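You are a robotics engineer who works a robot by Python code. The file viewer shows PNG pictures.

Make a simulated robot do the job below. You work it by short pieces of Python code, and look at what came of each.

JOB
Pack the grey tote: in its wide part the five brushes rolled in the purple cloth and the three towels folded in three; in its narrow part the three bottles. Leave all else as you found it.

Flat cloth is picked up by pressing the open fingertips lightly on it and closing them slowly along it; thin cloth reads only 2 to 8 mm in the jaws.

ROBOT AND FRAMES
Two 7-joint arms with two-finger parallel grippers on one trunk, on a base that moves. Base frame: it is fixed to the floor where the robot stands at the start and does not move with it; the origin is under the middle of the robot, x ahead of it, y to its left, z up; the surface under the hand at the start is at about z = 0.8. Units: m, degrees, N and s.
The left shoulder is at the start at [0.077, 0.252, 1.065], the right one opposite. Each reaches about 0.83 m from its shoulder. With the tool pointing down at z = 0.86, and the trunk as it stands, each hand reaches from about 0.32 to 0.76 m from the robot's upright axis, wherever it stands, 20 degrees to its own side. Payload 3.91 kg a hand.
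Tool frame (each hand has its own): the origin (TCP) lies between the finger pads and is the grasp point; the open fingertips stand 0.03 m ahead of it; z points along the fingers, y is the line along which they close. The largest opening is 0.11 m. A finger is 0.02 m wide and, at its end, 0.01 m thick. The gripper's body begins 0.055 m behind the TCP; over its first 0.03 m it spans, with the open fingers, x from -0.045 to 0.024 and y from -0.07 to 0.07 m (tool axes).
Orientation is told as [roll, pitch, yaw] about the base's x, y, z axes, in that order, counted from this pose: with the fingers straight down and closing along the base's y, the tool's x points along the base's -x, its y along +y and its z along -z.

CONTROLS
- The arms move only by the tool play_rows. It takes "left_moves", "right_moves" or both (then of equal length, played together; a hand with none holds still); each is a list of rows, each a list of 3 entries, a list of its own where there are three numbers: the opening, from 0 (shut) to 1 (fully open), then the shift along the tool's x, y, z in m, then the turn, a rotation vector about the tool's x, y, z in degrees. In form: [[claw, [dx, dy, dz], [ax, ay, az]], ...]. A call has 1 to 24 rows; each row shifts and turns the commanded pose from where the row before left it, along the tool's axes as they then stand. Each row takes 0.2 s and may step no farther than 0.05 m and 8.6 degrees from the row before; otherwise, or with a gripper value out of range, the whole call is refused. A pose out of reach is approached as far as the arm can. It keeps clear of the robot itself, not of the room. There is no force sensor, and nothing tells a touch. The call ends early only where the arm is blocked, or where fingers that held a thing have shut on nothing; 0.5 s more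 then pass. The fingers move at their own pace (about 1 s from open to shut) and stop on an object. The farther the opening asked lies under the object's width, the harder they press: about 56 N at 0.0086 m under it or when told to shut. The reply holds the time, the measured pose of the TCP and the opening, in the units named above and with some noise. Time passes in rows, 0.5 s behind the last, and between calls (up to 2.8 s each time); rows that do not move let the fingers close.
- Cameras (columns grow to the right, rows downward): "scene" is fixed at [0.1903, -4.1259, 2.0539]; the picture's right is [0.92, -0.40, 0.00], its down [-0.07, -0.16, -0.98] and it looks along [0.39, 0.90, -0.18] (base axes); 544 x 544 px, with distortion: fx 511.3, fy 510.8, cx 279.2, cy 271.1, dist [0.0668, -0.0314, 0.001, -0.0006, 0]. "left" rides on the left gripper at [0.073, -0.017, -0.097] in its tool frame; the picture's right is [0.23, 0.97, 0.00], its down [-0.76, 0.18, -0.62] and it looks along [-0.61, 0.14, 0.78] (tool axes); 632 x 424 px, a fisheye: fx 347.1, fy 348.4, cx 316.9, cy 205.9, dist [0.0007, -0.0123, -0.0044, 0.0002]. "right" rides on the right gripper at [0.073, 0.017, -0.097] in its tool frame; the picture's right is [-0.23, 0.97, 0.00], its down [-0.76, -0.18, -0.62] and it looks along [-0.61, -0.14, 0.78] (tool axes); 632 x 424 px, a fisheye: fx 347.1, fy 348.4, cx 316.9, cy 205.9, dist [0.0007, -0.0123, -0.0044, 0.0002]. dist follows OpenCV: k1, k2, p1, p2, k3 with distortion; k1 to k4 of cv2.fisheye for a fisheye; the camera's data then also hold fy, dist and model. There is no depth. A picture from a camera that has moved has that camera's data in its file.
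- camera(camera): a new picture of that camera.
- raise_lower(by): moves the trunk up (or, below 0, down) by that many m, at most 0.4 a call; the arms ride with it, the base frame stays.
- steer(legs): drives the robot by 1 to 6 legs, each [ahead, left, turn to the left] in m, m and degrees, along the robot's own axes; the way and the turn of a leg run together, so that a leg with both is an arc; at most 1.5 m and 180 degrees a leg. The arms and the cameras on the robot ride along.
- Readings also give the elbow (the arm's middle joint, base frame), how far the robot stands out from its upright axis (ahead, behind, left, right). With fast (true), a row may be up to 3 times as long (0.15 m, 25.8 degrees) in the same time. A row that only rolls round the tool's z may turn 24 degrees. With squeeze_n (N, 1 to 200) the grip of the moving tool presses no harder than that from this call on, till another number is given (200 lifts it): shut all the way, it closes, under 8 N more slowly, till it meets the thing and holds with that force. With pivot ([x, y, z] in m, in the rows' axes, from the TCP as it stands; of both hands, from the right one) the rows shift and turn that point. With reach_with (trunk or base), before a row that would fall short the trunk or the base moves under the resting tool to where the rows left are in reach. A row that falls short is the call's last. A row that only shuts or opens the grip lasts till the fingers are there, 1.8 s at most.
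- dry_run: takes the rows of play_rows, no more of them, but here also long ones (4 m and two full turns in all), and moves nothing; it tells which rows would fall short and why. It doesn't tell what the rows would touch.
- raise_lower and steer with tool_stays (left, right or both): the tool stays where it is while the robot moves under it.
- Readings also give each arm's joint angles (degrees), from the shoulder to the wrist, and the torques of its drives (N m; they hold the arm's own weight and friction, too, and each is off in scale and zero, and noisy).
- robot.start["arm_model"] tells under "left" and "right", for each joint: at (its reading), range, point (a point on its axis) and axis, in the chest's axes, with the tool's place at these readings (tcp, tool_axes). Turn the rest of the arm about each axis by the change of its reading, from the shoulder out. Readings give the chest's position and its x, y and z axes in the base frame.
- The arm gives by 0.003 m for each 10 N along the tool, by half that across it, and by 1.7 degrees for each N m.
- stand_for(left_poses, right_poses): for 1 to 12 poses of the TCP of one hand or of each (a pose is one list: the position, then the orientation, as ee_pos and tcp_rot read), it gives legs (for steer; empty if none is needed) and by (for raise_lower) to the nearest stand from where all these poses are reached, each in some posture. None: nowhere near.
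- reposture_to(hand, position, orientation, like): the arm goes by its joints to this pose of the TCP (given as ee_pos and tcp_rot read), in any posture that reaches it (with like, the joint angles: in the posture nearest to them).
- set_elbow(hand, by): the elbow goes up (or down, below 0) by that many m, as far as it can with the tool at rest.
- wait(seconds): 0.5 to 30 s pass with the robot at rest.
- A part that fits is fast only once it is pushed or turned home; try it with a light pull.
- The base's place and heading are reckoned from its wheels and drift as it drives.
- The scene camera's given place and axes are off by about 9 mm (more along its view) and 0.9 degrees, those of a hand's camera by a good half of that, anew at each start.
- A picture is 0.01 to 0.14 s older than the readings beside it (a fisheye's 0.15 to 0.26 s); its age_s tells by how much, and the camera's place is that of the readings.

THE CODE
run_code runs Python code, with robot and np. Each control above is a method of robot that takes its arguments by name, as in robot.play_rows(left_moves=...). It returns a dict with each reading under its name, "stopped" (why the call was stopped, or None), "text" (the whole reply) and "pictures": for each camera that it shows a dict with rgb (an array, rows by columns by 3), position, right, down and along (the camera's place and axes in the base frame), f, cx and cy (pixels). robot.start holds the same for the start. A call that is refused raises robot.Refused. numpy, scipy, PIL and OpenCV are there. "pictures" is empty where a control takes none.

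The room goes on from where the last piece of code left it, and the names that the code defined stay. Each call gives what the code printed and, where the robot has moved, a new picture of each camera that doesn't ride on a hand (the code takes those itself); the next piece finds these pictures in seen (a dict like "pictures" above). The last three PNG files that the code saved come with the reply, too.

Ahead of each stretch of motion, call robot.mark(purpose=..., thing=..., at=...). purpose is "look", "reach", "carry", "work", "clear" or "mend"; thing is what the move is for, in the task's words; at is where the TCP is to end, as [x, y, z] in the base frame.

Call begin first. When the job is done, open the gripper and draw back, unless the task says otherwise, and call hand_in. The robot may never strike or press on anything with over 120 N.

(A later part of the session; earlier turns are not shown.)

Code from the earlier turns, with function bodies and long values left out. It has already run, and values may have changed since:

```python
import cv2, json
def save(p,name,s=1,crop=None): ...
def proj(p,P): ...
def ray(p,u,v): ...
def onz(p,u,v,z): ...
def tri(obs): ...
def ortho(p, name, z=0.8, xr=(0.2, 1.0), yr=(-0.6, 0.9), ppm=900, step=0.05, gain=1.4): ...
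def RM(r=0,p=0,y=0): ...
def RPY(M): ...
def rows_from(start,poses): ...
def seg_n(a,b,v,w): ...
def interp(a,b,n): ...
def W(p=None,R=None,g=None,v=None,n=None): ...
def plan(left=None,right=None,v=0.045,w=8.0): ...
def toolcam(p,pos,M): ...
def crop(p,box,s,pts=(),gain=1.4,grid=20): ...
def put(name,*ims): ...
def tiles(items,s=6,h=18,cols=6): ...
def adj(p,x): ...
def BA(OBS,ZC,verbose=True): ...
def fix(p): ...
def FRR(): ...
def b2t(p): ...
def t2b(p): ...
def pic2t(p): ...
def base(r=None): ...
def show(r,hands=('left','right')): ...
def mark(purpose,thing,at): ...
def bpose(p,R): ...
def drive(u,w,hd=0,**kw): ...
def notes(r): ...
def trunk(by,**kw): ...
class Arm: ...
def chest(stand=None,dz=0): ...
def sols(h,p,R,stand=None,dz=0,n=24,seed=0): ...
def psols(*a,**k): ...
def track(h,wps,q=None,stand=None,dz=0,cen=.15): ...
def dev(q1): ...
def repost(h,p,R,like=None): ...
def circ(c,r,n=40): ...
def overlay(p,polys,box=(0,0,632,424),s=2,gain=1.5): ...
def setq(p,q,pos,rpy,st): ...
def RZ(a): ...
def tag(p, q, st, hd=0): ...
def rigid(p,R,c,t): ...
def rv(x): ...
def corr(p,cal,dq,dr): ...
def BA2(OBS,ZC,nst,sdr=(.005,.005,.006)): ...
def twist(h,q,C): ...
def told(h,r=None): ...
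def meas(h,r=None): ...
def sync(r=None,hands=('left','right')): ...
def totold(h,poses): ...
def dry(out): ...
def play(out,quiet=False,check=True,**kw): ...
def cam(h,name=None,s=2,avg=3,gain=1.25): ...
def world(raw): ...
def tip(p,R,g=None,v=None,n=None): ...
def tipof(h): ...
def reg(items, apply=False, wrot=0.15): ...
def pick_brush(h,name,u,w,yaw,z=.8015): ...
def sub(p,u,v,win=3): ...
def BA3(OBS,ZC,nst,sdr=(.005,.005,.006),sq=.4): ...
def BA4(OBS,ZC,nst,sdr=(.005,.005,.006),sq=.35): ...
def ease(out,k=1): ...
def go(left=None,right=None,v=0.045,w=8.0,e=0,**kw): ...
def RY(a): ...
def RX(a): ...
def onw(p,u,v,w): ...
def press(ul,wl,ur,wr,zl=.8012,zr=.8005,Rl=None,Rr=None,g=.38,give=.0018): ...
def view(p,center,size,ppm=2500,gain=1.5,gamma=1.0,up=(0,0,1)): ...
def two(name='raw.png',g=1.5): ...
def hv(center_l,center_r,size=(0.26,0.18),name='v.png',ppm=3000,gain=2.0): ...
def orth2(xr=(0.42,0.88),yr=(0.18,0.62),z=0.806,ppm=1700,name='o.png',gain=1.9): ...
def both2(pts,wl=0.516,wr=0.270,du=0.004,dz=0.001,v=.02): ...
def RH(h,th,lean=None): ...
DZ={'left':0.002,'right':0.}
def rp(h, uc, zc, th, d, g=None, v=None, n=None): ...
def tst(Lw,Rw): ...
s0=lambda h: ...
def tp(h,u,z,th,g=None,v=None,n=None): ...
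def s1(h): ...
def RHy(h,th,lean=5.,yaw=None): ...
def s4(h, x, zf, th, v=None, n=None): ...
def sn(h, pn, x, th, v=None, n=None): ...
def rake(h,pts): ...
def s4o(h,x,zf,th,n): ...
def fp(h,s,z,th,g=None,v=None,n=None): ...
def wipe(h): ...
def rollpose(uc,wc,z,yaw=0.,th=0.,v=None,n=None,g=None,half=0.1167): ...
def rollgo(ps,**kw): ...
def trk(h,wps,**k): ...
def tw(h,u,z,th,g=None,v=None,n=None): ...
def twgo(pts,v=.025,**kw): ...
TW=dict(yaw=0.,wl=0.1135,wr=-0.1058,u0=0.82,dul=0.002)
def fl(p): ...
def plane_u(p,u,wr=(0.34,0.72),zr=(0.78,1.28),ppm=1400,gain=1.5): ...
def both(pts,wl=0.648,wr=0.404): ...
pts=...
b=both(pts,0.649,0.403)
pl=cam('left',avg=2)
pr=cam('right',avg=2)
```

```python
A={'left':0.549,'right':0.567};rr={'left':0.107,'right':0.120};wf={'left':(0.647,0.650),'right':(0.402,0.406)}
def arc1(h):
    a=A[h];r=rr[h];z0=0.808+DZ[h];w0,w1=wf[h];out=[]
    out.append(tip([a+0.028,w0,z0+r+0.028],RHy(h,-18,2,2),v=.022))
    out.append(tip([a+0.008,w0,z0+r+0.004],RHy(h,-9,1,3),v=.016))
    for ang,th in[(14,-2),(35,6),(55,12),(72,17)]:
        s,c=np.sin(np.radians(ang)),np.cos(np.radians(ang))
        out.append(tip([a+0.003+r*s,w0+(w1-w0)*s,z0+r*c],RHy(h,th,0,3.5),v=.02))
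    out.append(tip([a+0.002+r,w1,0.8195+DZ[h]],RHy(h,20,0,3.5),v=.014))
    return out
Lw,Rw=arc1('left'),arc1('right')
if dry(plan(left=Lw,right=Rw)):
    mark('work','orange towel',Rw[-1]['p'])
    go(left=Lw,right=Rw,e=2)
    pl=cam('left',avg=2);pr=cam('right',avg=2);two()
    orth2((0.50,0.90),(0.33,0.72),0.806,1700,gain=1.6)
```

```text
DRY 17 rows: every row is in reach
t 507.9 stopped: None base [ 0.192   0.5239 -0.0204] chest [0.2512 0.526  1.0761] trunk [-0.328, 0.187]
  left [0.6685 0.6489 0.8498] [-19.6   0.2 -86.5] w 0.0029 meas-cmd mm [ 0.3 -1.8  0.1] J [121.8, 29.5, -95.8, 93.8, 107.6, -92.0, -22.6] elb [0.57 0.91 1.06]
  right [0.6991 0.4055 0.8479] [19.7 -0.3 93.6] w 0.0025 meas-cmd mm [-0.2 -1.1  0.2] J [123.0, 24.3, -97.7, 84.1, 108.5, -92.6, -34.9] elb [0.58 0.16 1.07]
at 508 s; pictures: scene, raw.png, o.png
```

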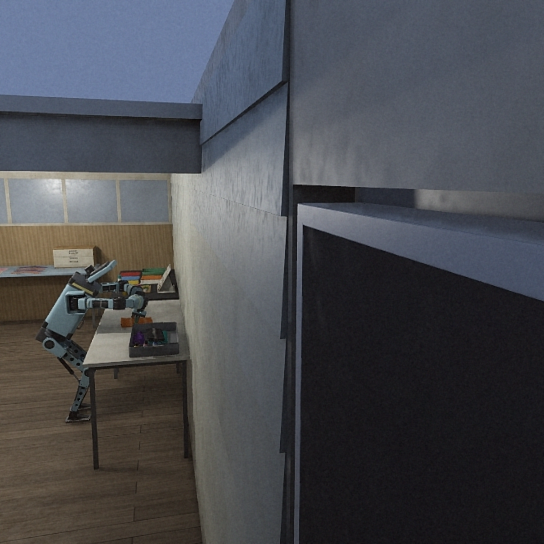

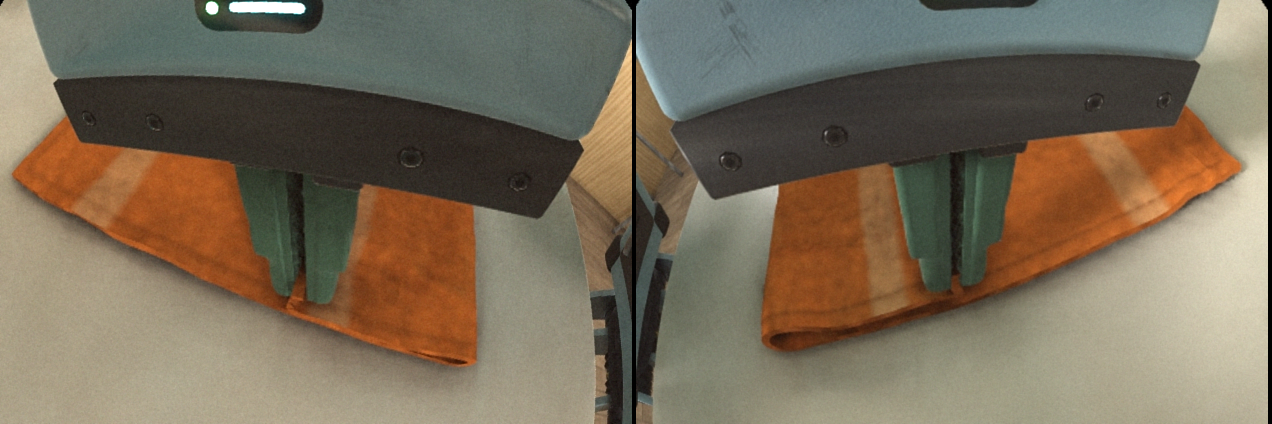

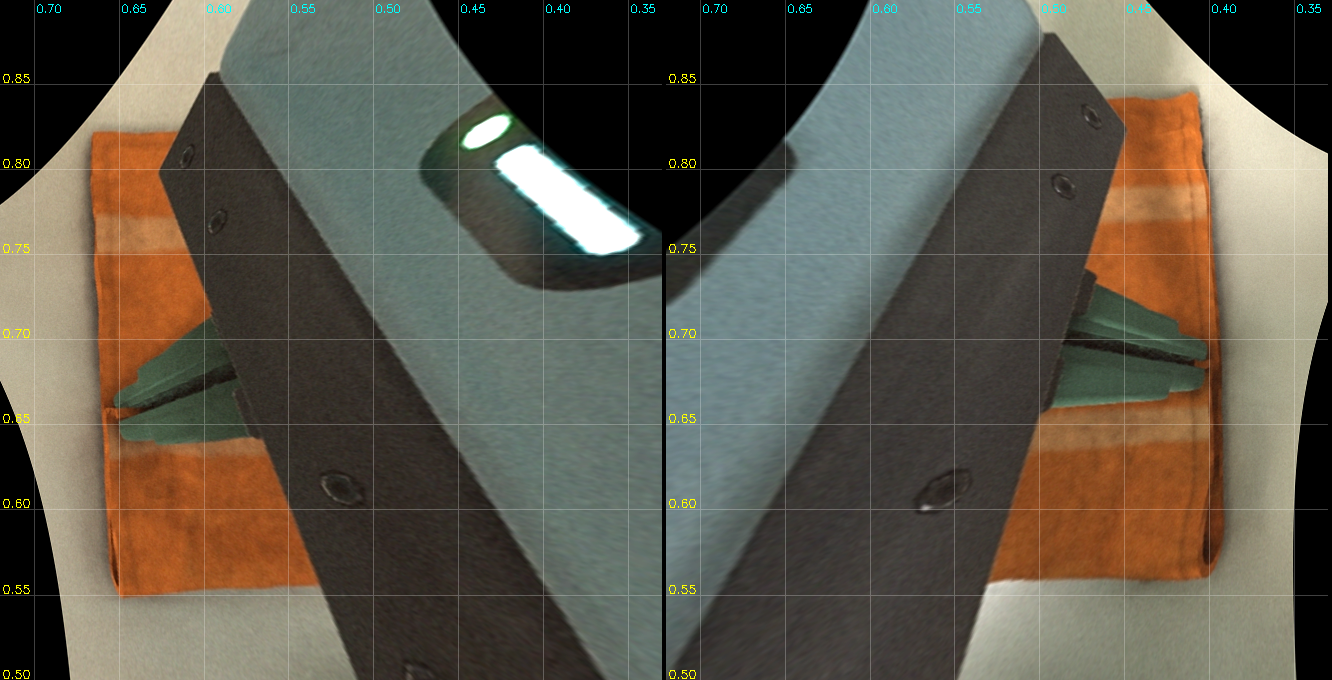

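```python
put('c.png',crop(pl,(240,70,380,170),5,gain=1.8),crop(pr,(250,70,400,170),5,gain=1.9))
print(pl['position'],pr['position'])
```

```text
[0.6799 0.7165 0.9507] [0.7215 0.3358 0.9458]
at 508 s; pictures: c.png
```

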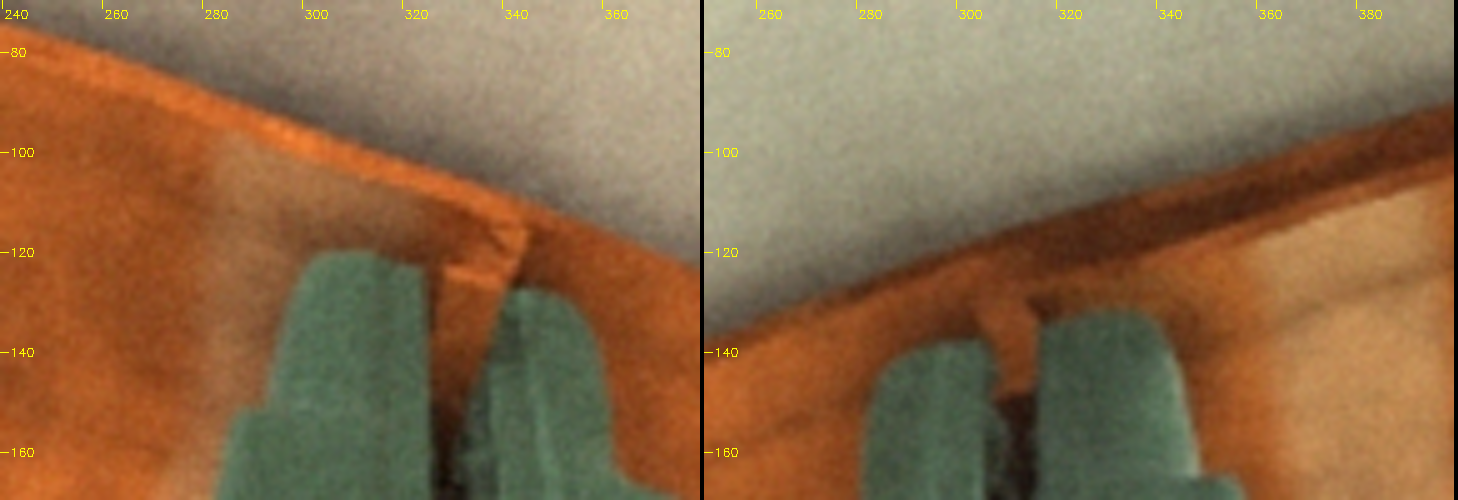

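```python
g36=0.036/0.11
def rel(h):
    u0={'left':0.658,'right':0.689}[h];w0={'left':0.650,'right':0.406}[h];d={'left':0.011,'right':0.002}[h];dz=DZ[h]
    uf,wf_={'left':(0.803,0.649),'right':(0.823,0.423)}[h]
    return [tip([u0+d,w0,0.8185+dz],RHy(h,20,0,3.5),0,n=1),
            tip([u0+d+0.016,w0+0.001,0.8195+dz],RHy(h,9,0,3.5),g36,n=3),
            tip([u0+d+0.04,w0+0.002,0.824+dz],RHy(h,4,0,4),v=.02),
            tip([uf-0.045,(w0+wf_)/2,0.838+dz],RHy(h,0,0,4.5),v=.03),
            tip([uf,wf_,0.832+dz],RHy(h,0,0,4.5),v=.03)]
Lw,Rw=rel('left'),rel('right')
if dry(plan(left=Lw,right=Rw)):
    mark('reach','orange towel',Rw[-1]['p'])
    go(left=Lw,right=Rw,e=2,squeeze_n=200)
    pl=cam('left');pr=cam('right');two()
    orth2((0.50,0.90),(0.33,0.72),0.806,1700,gain=1.6)
```

```text
DRY 10 rows: every row is in reach
t 510.7 stopped: None base [ 0.192   0.5239 -0.0204] chest [0.2512 0.5261 1.0773] trunk [-0.328, 0.187]
  left [0.8033 0.6471 0.8637] [ -0.1   0.1 -85.2] w 0.0365 meas-cmd mm [ 0.3 -1.9 -0.3] J [124.3, 21.1, -96.1, 72.9, 93.8, -85.8, -33.5] elb [0.59 0.87 1.08]
  right [0.8228 0.4217 0.8613] [ 0.1 -0.2 94.6] w 0.0364 meas-cmd mm [-0.2 -1.3 -0.7] J [124.1, 15.2, -96.5, 63.6, 95.4, -84.2, -46.7] elb [0.6  0.21 1.07]
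at 511 s; pictures: scene, raw.png, o.png
```

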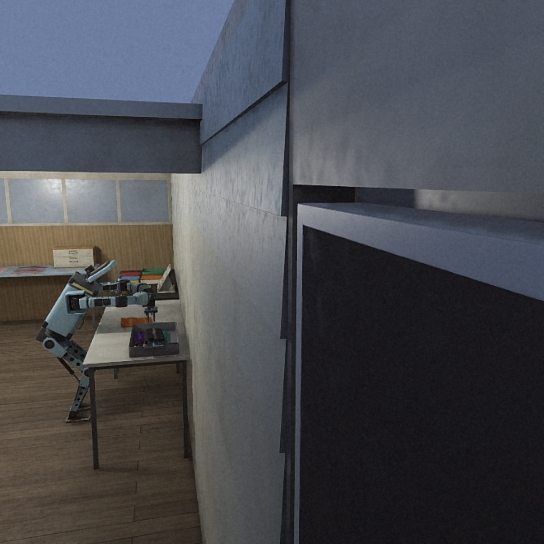

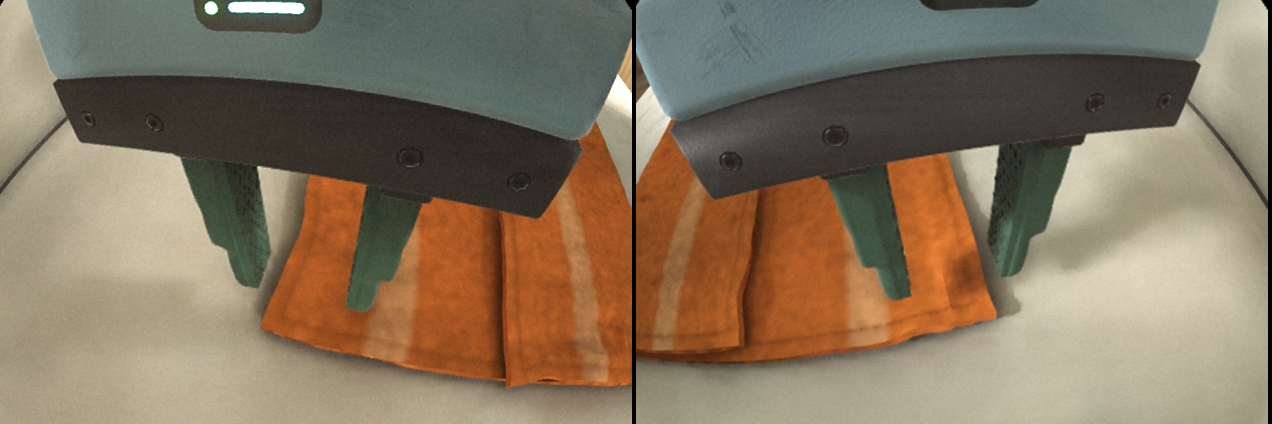

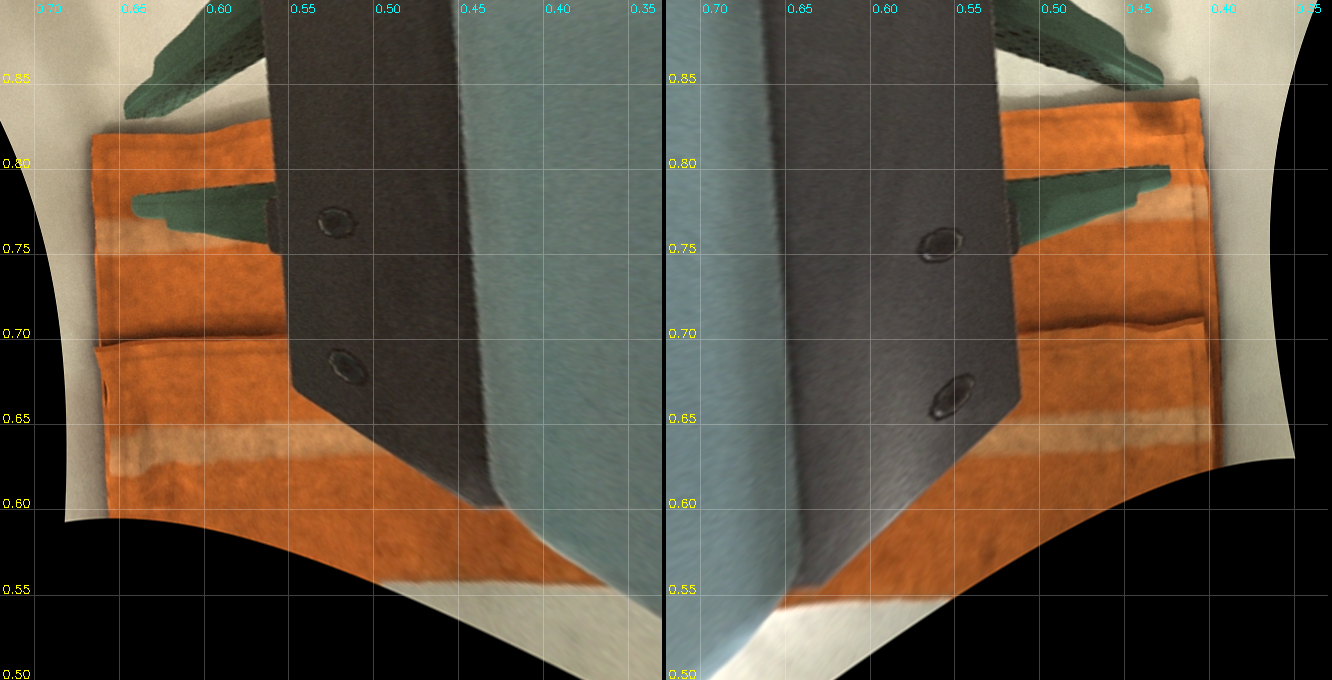

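```python
Rl_=RHy('left',0,0,3);Rr_=RHy('right',0,0,4.5)
ul,wl_,ur,wr_=0.799,0.649,0.819,0.424
mark('reach','orange towel',[ur,wr_,0.835])
z=press(ul,wl_,ur,wr_,zl=.8046,zr=.8028,Rl=Rl_,Rr=Rr_,g=g36,give=.002)
pl=cam('left',avg=2);pr=cam('right',avg=2)
hv((ul,wl_,0.806),(ur,wr_,0.806),(0.14,0.10),ppm=4500)
```

```text
t 511.6 stopped: None base [ 0.192   0.5239 -0.0204] chest [0.2506 0.5265 1.0755] trunk [-0.328, 0.187]
  left [0.7994 0.6476 0.838 ] [  0.2  -0.  -87. ] w 0.0364 meas-cmd mm [ 0.4 -1.4  3.4] J [122.1, 21.5, -96.7, 73.9, 91.9, -83.7, -34.5] elb [0.59 0.87 1.06]
  right [0.8191 0.4227 0.8358] [-0.1 -0.2 94.6] w 0.0364 meas-cmd mm [ 0.1 -1.3  3. ] J [122.9, 15.3, -99.0, 64.5, 95.3, -81.0, -45.9] elb [0.6  0.21 1.07]
contact [0.7995 0.6476 0.808 ] [0.8191 0.4229 0.8058] {'left': np.float64(0.8059817867108503), 'right': np.float64(0.803754546019721)}
at 512 s; pictures: scene, v.png
```

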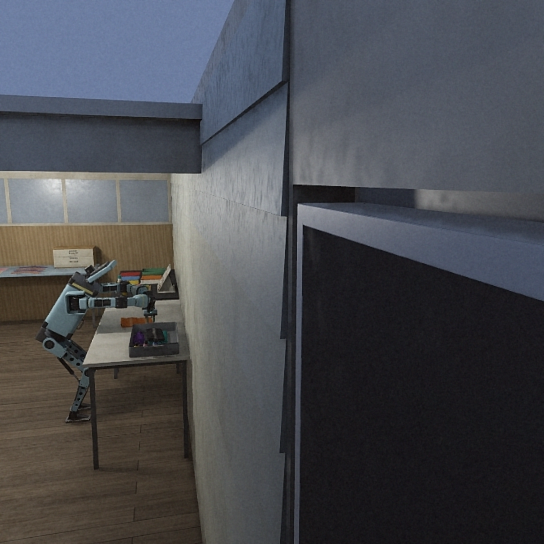

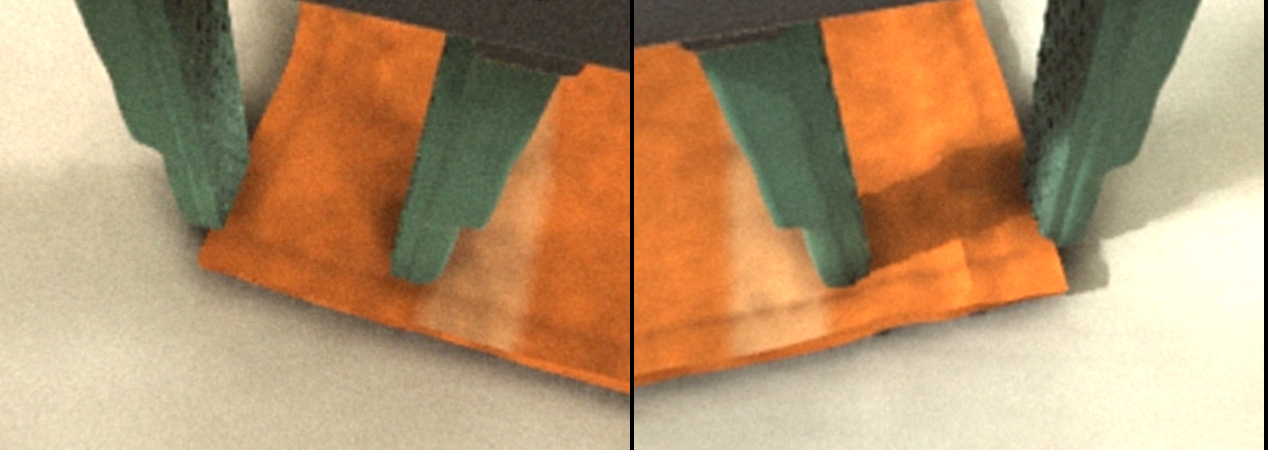

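```python
r=go(left=[tip([ul-0.015,wl_-0.0008,z['left']],Rl_,0,n=8)],right=[tip([ur-0.015,wr_-0.0012,z['right']],Rr_,0,n=8)],squeeze_n=25)
pl=cam('left',avg=2);pr=cam('right',avg=2)
hv((ul-.015,wl_,0.81),(ur-.015,wr_,0.81),(0.14,0.10),ppm=4500)
```

```text
t 513.7 stopped: None base [ 0.1921  0.5239 -0.0204] chest [0.251  0.5265 1.0753] trunk [-0.328, 0.187]
  left [0.7843 0.6468 0.8382] [  0.3  -0.  -86.9] w 0.0036 meas-cmd mm [ 0.3 -1.4  2.2] J [123.0, 23.3, -97.8, 79.0, 92.2, -82.8, -31.2] elb [0.59 0.88 1.07]
  right [0.8044 0.4224 0.8354] [-0.4  0.1 94.5] w 0.0036 meas-cmd mm [ 0.4 -0.4  1.6] J [123.3, 17.5, -99.0, 70.2, 94.4, -80.8, -42.2] elb [0.59 0.2  1.07]
at 514 s; pictures: scene, v.png
```

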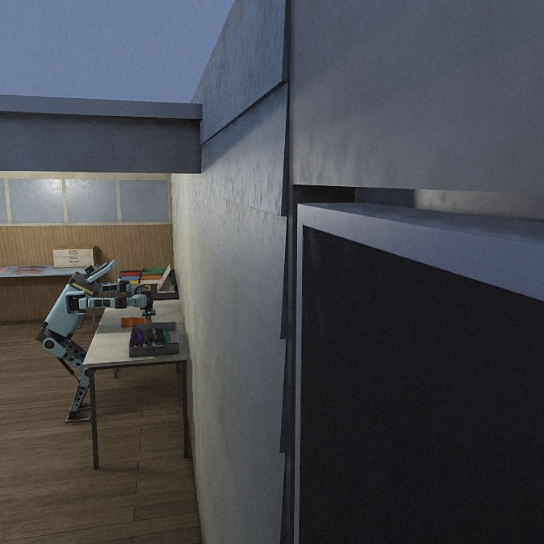

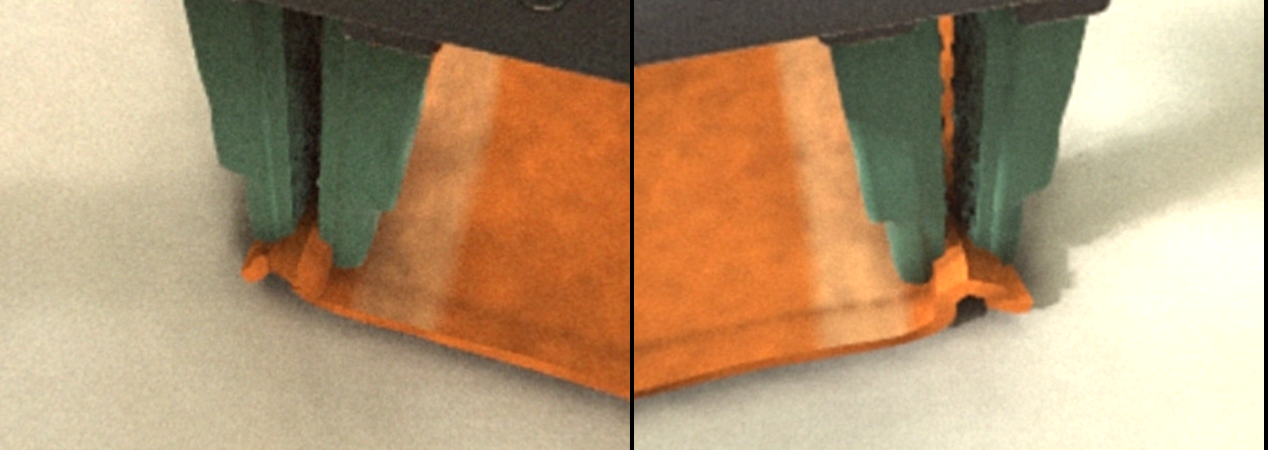

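```python
A2={'left':0.702,'right':0.716};S2={'left':0.872,'right':0.93};wf={'left':(0.648,0.640),'right':(0.423,0.415)}
REC=[(0.088,0.024,0),(0.072,0.05,-2),(0.04,0.076,-6),(-0.001,0.087,-10),(-0.041,0.074,-14),(-0.069,0.05,-18),(-0.087,0.023,-20)]
def arc2(h):
    out=[]
    for i,(du,dz,th) in enumerate(REC):
        s=S2[h];f=(0.095-du)/0.182
        zz=0.804+DZ[h]+(dz*s+0.002 if i<6 else 0.0225)
        out.append(tip([A2[h]+du*s,wf[h][0]+(wf[h][1]-wf[h][0])*f,zz],RHy(h,th,0,3.5-1.0*f),v=.02))
    return out
Lw,Rw=arc2('left'),arc2('right')
if dry(plan(left=Lw,right=Rw)):
    mark('work','orange towel',Rw[-1]['p'])
    go(left=Lw,right=Rw,e=2)
    pl=cam('left');pr=cam('right');two()
    orth2((0.50,0.80),(0.33,0.72),0.81,1700,gain=1.6)
```

```text
DRY 16 rows: every row is in reach
t 517.4 stopped: None base [ 0.1921  0.5239 -0.0204] chest [0.2517 0.5261 1.0736] trunk [-0.328, 0.187]
  left [0.6167 0.6382 0.8573] [ 19.9  -0.2 -87.7] w 0.0041 meas-cmd mm [ 0.8 -1.4  0.6] J [129.4, 34.2, -102.8, 131.8, 69.1, -83.4, 12.5] elb [0.56 0.94 1.09]
  right [0.6245 0.4137 0.8545] [-19.7   0.1  92.5] w 0.0042 meas-cmd mm [-0.4 -0.8 -0.2] J [131.0, 34.1, -104.7, 130.1, 69.5, -78.3, 6.6] elb [0.56 0.11 1.1 ]
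at 518 s; pictures: scene, raw.png, o.png
```

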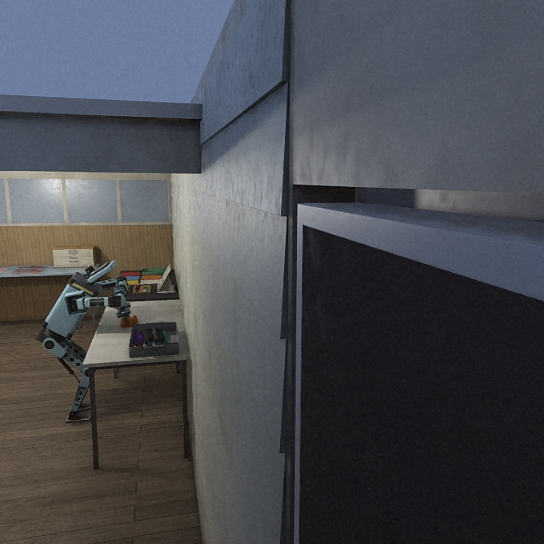

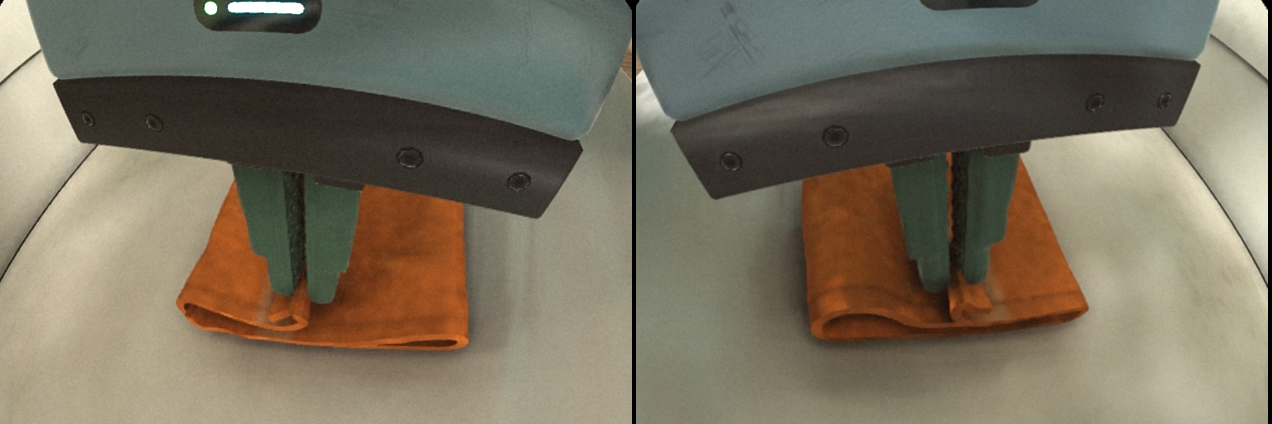

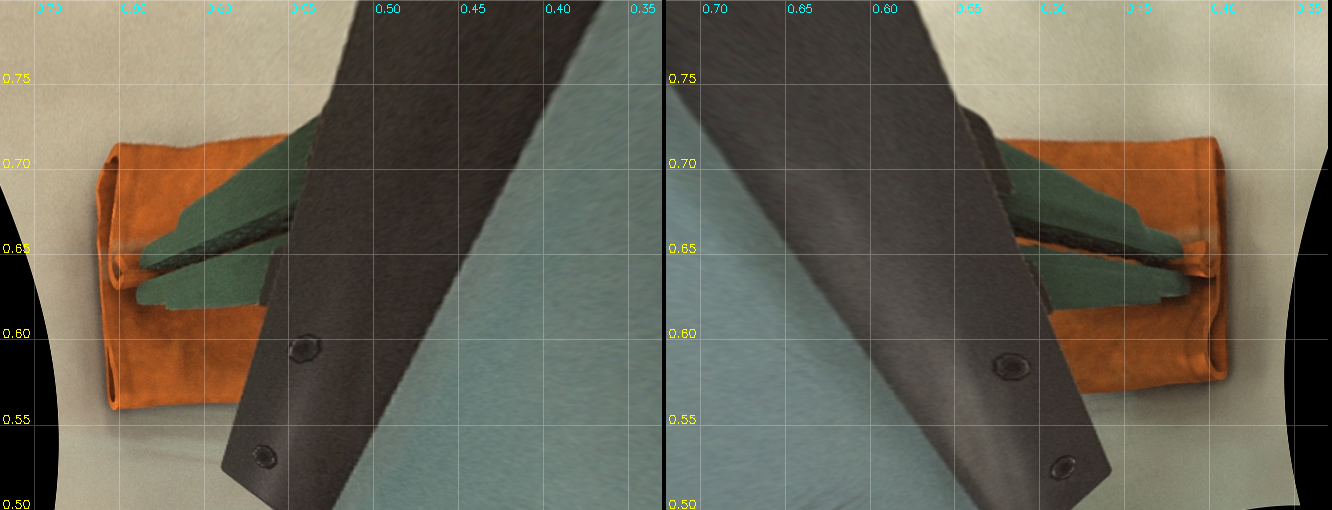

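```python
g48=0.048/0.11
def rel2(h):
    u0={'left':0.622,'right':0.634}[h];w0={'left':0.640,'right':0.415}[h];dz=DZ[h]
    ut,wt={'left':(0.592,0.629),'right':(0.606,0.421)}[h]
    return [tip([u0,w0,0.8255+dz],RHy(h,-20,0,2.5),0,n=1),
            tip([u0-0.022,w0,0.8255+dz],RHy(h,-9,0,2.5),g48,n=3),
            tip([u0-0.054,w0-0.001,0.8235+dz],RHy(h,-3,0,2.5),v=.012),
            tip([u0-0.058,w0-0.002,0.856+dz],RHy(h,-3,0,2.5),v=.02),
            tip([ut,wt,0.852+dz],RHy(h,-4,0,3),v=.02)]
Lw,Rw=rel2('left'),rel2('right')
if dry(plan(left=Lw,right=Rw)):
    mark('clear','orange towel',Rw[-1]['p'])
    go(left=Lw,right=Rw,e=2,squeeze_n=200)
    pl=cam('left');pr=cam('right');two()
    orth2((0.50,0.80),(0.33,0.72),0.812,1700,gain=1.6)
```

```text
DRY 11 rows: every row is in reach
t 520.3 stopped: None base [ 0.192   0.5239 -0.0204] chest [0.2515 0.5264 1.0744] trunk [-0.328, 0.187]
  left [0.5909 0.6274 0.8839] [  4.   -0.1 -87.1] w 0.0483 meas-cmd mm [ 1.  -1.5  0. ] J [130.3, 33.2, -96.6, 126.4, 90.5, -84.8, 6.1] elb [0.56 0.93 1.1 ]
  right [0.6046 0.4203 0.8809] [-3.7  0.2 93. ] w 0.0484 meas-cmd mm [ 0.7 -0.6 -1. ] J [132.2, 33.0, -99.0, 123.4, 91.6, -81.2, -3.2] elb [0.56 0.12 1.11]
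at 520 s; pictures: scene, raw.png, o.png
```

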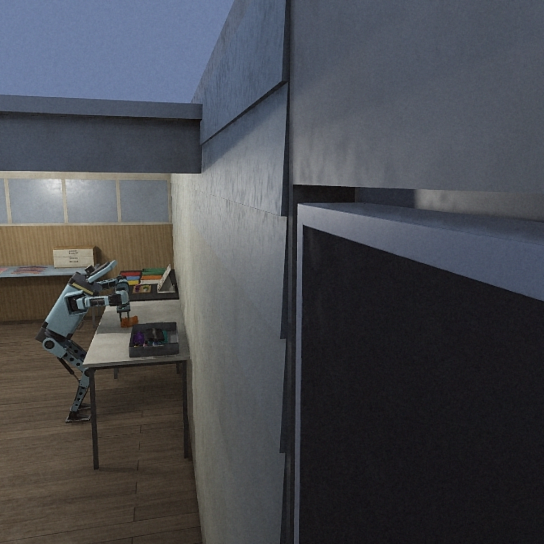

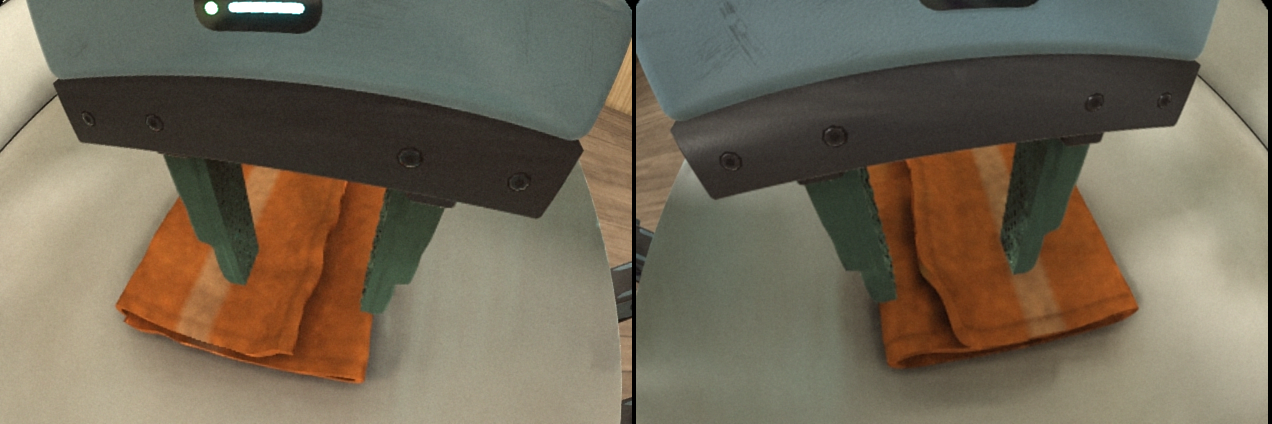

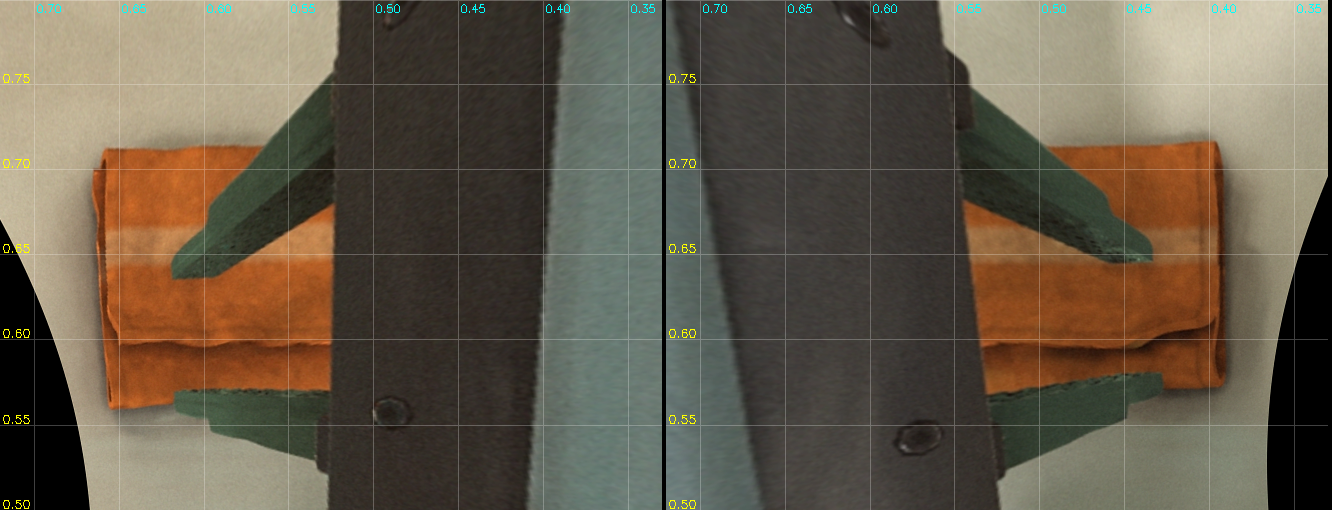

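```python
TP={'left':(0.594,0.631),'right':(0.603,0.419)}
def tp(h,du,z,th,g=None,v=None,n=None):
    u,w=TP[h];return tip([u+du,w+du*np.tan(np.radians(2)),z+DZ[h]],RHy(h,th,0,2),g,v,n)
mark('reach','orange towel',[0.603,0.419,0.838])
go(left=[tp('left',0,0.824,-4,v=.02),tp('left',0,0.8078,-4,v=.007)],right=[tp('right',0,0.824,-4,v=.02),tp('right',0,0.8078,-4,v=.007)])
go(left=[tp('left',0.017,0.8078,-6,0,n=9)],right=[tp('right',0.017,0.8078,-6,0,n=9)],squeeze_n=25)
pl=cam('left');pr=cam('right')
hv((0.62,0.635,0.812),(0.63,0.415,0.812),(0.2,0.13),ppm=3300)
```

```text
t 522.1 stopped: None base [ 0.192   0.5239 -0.0204] chest [0.2504 0.5263 1.0779] trunk [-0.328, 0.187]
  left [0.592  0.6294 0.8415] [  4.2  -0.2 -87.9] w 0.0484 meas-cmd mm [ 0.1 -1.5  1.8] J [125.0, 33.1, -100.4, 125.9, 83.0, -81.8, 5.6] elb [0.56 0.93 1.08]
  right [0.6014 0.4188 0.8387] [-4.2 -0.1 92.1] w 0.0475 meas-cmd mm [ 0.5 -0.2  1. ] J [127.3, 32.9, -102.9, 123.9, 84.1, -77.8, -0.6] elb [0.56 0.12 1.09]
t 524.8 stopped: None base [ 0.1921  0.5239 -0.0204] chest [0.2503 0.5264 1.0779] trunk [-0.328, 0.187]
  left [0.6082 0.6297 0.8418] [  6.   -0.2 -87.8] w 0.0108 meas-cmd mm [ 0.3 -1.8  2.2] J [125.0, 33.0, -100.3, 123.9, 81.5, -81.8, 4.2] elb [0.56 0.93 1.08]
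  right [0.6171 0.4191 0.8389] [-6.2 -0.3 91.8] w 0.0126 meas-cmd mm [ 0.2 -0.4  1.3] J [127.1, 32.8, -102.8, 122.1, 82.4, -77.4, -1.7] elb [0.56 0.12 1.09]
at 525 s; pictures: scene, v.png
```

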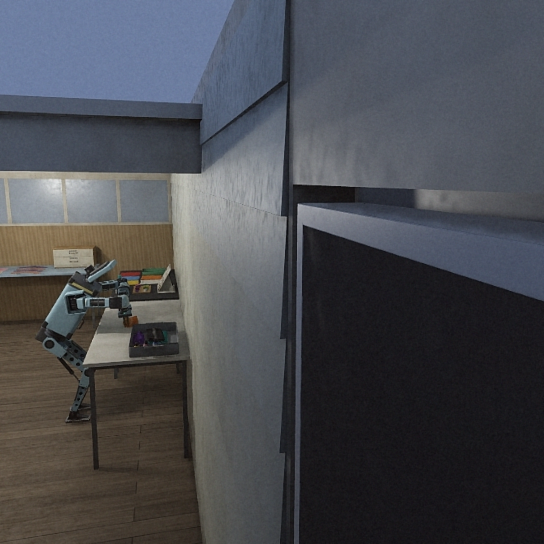

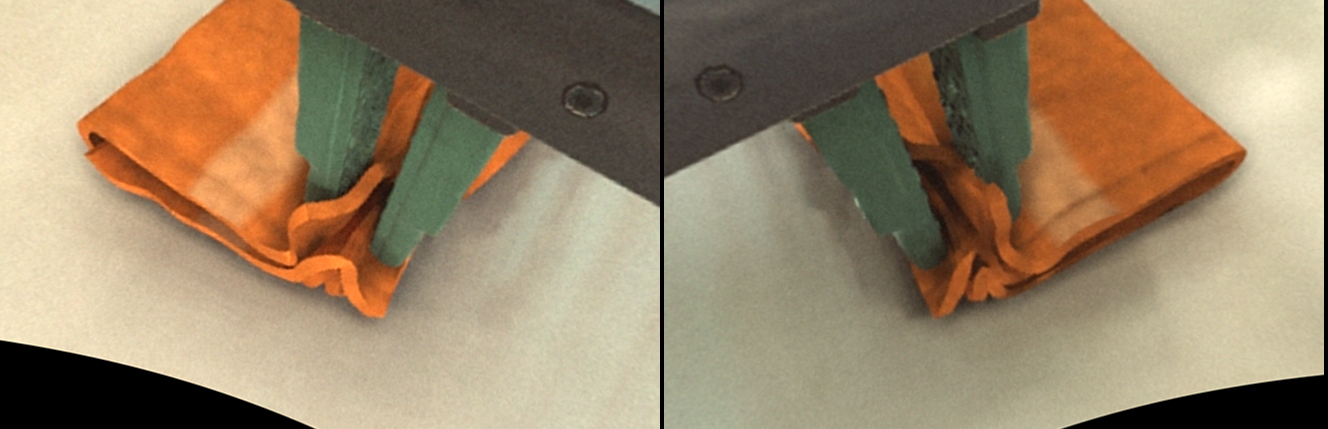

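```python
def lp(h,u,z,th,yaw,v):
    du={'left':-1,'right':1}[h]*0.106*np.tan(np.radians(yaw))
    return tip([u+du,{'left':0.6315,'right':0.4185}[h],z+DZ[h]],RHy(h,th,0,yaw),None,v)
P_=[(0.622,0.835,-8,2,.014),(0.655,0.885,-13,1.5,.022),(0.72,0.96,-18,0.5,.03),(0.80,1.02,-22,0,.03)]
Lw=[lp('left',*p) for p in P_];Rw=[lp('right',*p) for p in P_]
if dry(plan(left=Lw,right=Rw)):
    mark('carry','orange towel',[0.85,-0.10,0.885])
    go(left=Lw,right=Rw,e=2)
    pl=cam('left',avg=1);pr=cam('right',avg=1);two()
```

```text
DRY 13 rows: every row is in reach
t 528.4 stopped: None base [ 0.1921  0.5239 -0.0204] chest [0.2514 0.5262 1.0755] trunk [-0.328, 0.187]
  left [0.7897 0.6298 1.05  ] [ 22.1  -0.2 -89.8] w 0.0097 meas-cmd mm [ 0.9 -1.7  0.2] J [141.8, 25.3, -89.9, 88.8, 88.1, -89.1, -26.1] elb [0.57 0.89 1.17]
  right [0.7896 0.4172 1.0473] [-21.8  -0.2  90. ] w 0.0092 meas-cmd mm [ 0.8 -1.3 -0.5] J [143.2, 25.4, -92.1, 88.8, 90.0, -86.0, -26.7] elb [0.56 0.16 1.18]
at 529 s; pictures: scene, raw.png
```

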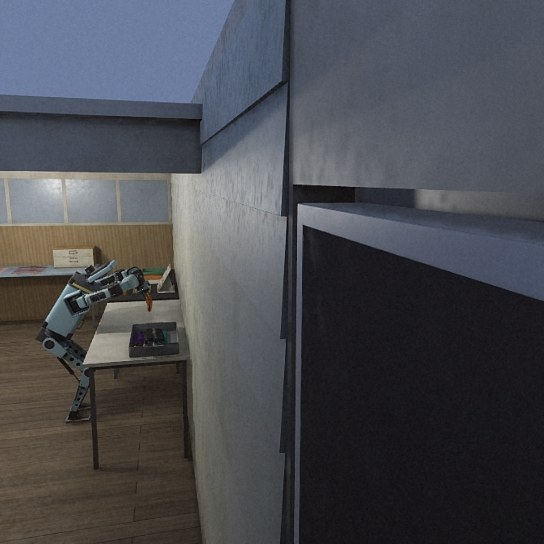

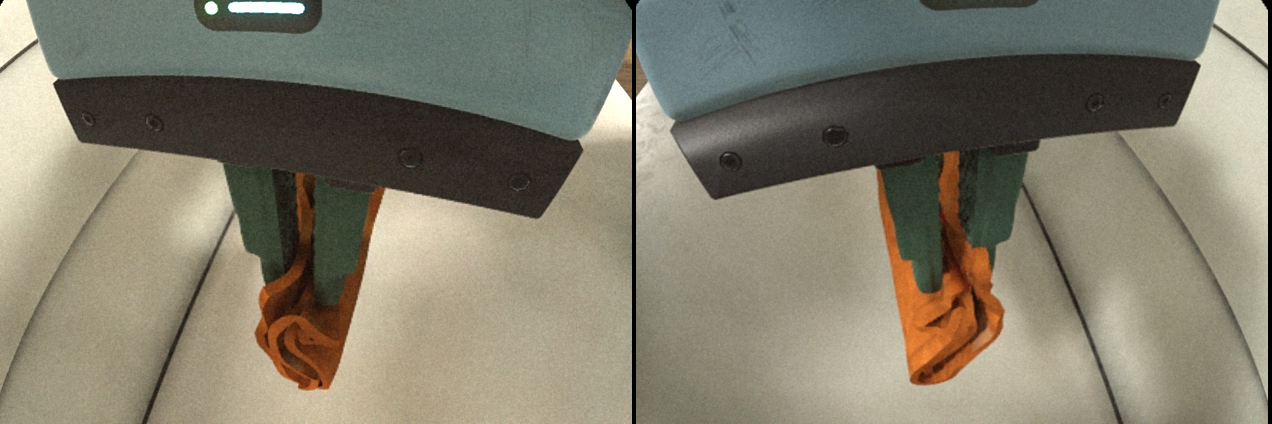

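```python
drive(0.20,0.01,0)
pl=cam('left');pr=cam('right');two()
orth2((0.62,1.08),(-0.36,0.30),0.845,1050,gain=1.8)
```

```text
t 534.0 stopped: None base [ 0.1973  0.004  -0.3204] chest [0.2596 0.002  1.0754] trunk [-0.328, 0.186]
  left [0.7977 0.1056 1.0496] [ 22.1  -0.2 -89.8] w 0.0097 meas-cmd mm [0. 0. 0.] J [141.8, 25.3, -89.9, 88.9, 88.1, -89.1, -26.1] elb [0.57 0.37 1.17]
  right [ 0.7979 -0.1075  1.0467] [-21.8  -0.2  90. ] w 0.0092 meas-cmd mm [0. 0. 0.] J [143.2, 25.4, -92.1, 88.8, 90.0, -86.0, -26.8] elb [ 0.57 -0.37  1.18]
at 534 s; pictures: scene, raw.png, o.png
```

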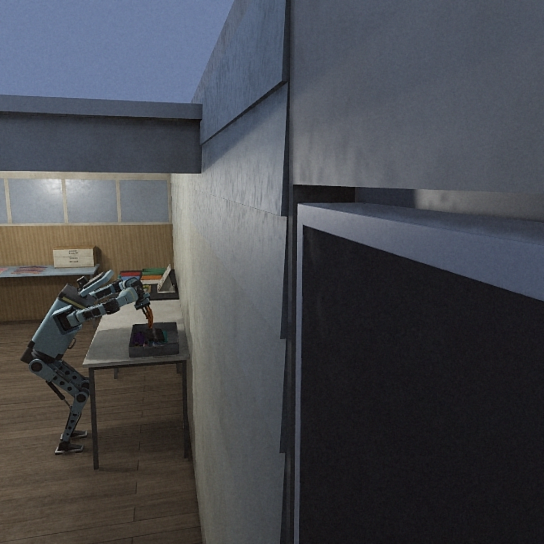

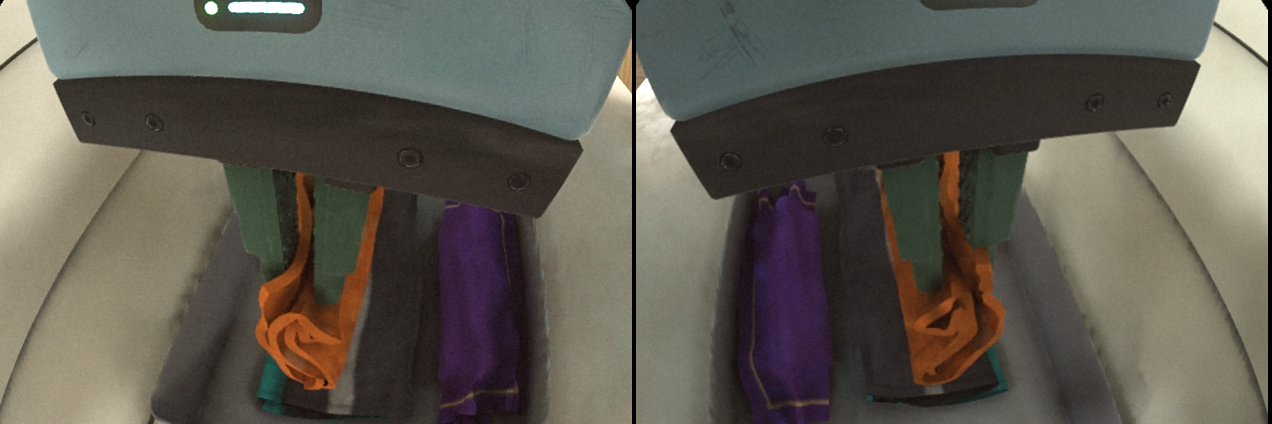

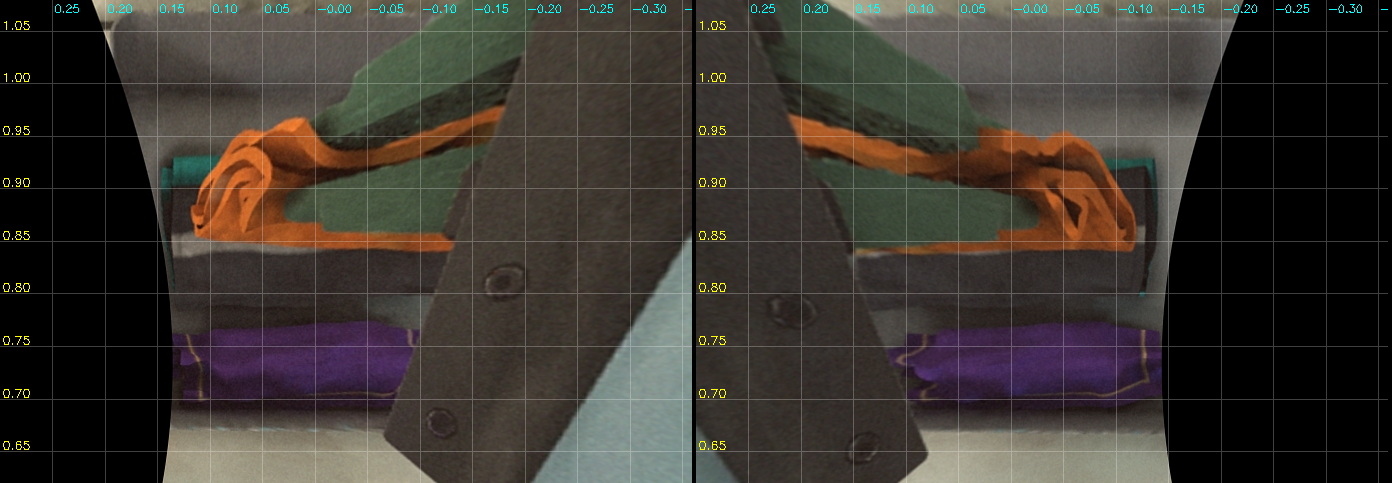

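```python
put('o.png',ortho(pl,None,0.84,(0.66,1.06),(-0.05,0.20),2000,0.05,2.8),ortho(pr,None,0.84,(0.66,1.06),(-0.20,0.05),2000,0.05,2.8))
put('c.png',crop(pl,(170,0,400,130),3,gain=2.8),crop(pr,(240,0,470,130),3,gain=2.8))
print(pl['position'],pr['position'],tipof('left'),tipof('right'))
```

```text
[0.7423 0.1727 1.1354] [ 0.7457 -0.1784  1.132 ] [0.809  0.1056 1.0218] [ 0.8091 -0.1074  1.0189]
at 534 s; pictures: o.png, c.png
```

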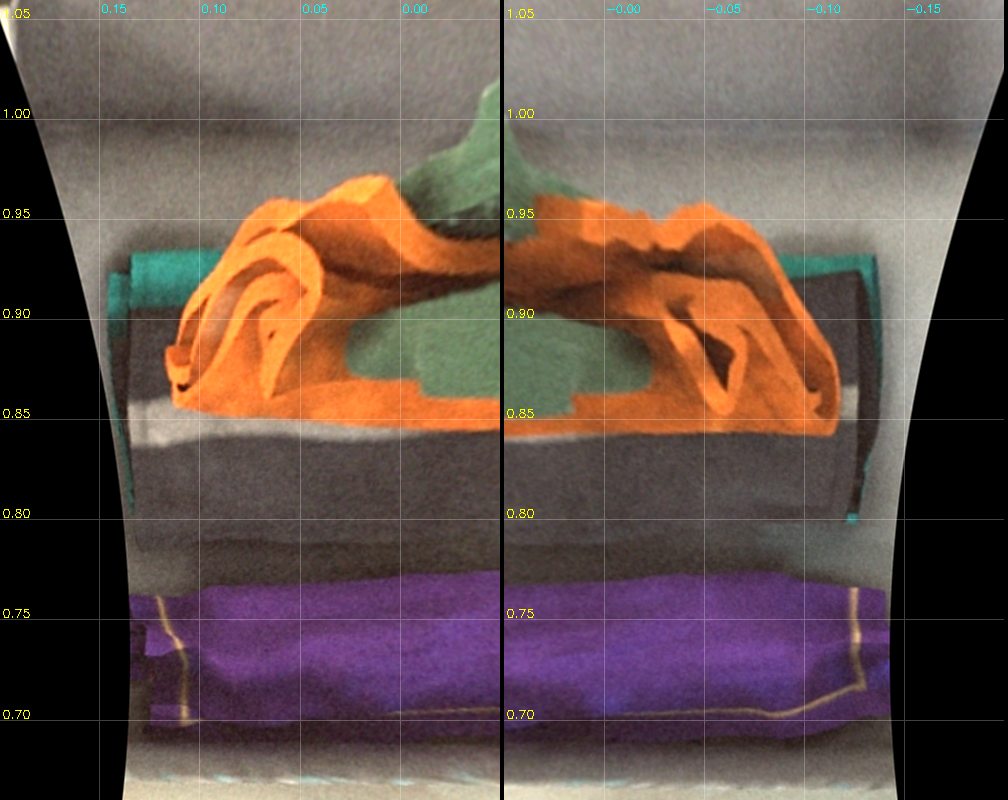

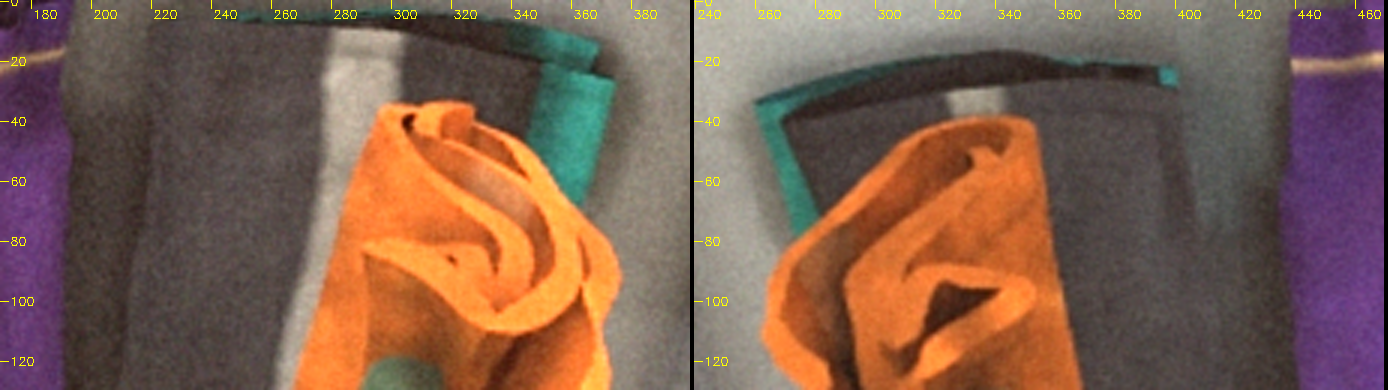

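```python
TW.update(yaw=0.0,wl=0.1105,wr=-0.1025,u0=0.82,dul=0.0)
mark('carry','orange towel',[0.83,-0.1025,0.883])
twgo([(0.865,1.0,-24,None,None,.03),(0.905,0.968,-25,None,None,.025),(0.909,0.943,-25,None,None,.014),(0.875,0.926,-19,None,None,.016),(0.851,0.902,-14,None,None,.016),(0.838,0.876,-10,None,None,.014),(0.834,0.853,-7,None,None,.012)],e=2)
pl=cam('left');pr=cam('right');two(g=1.9)
put('o.png',ortho(pl,None,0.855,(0.70,1.02),(0.0,0.20),2200,0.05,2.2),ortho(pr,None,0.855,(0.70,1.02),(-0.20,0.0),2200,0.05,2.2))
```

```text
t 537.9 stopped: None base [ 0.1973  0.0041 -0.3204] chest [0.259  0.0023 1.0754] trunk [-0.328, 0.186]
  left [0.83   0.1098 0.8862] [  7.2  -0.1 -90.1] w 0.0085 meas-cmd mm [-0.4 -0.7  1.4] J [125.6, 20.2, -94.0, 73.8, 88.3, -84.0, -36.2] elb [0.6  0.34 1.08]
  right [ 0.8303 -0.1018  0.8838] [-7.2 -0.1 90. ] w 0.009 meas-cmd mm [-0.1  0.7  1.1] J [126.7, 18.6, -96.1, 72.4, 90.4, -81.3, -36.2] elb [ 0.6  -0.33  1.09]
at 538 s; pictures: scene, raw.png, o.png
```

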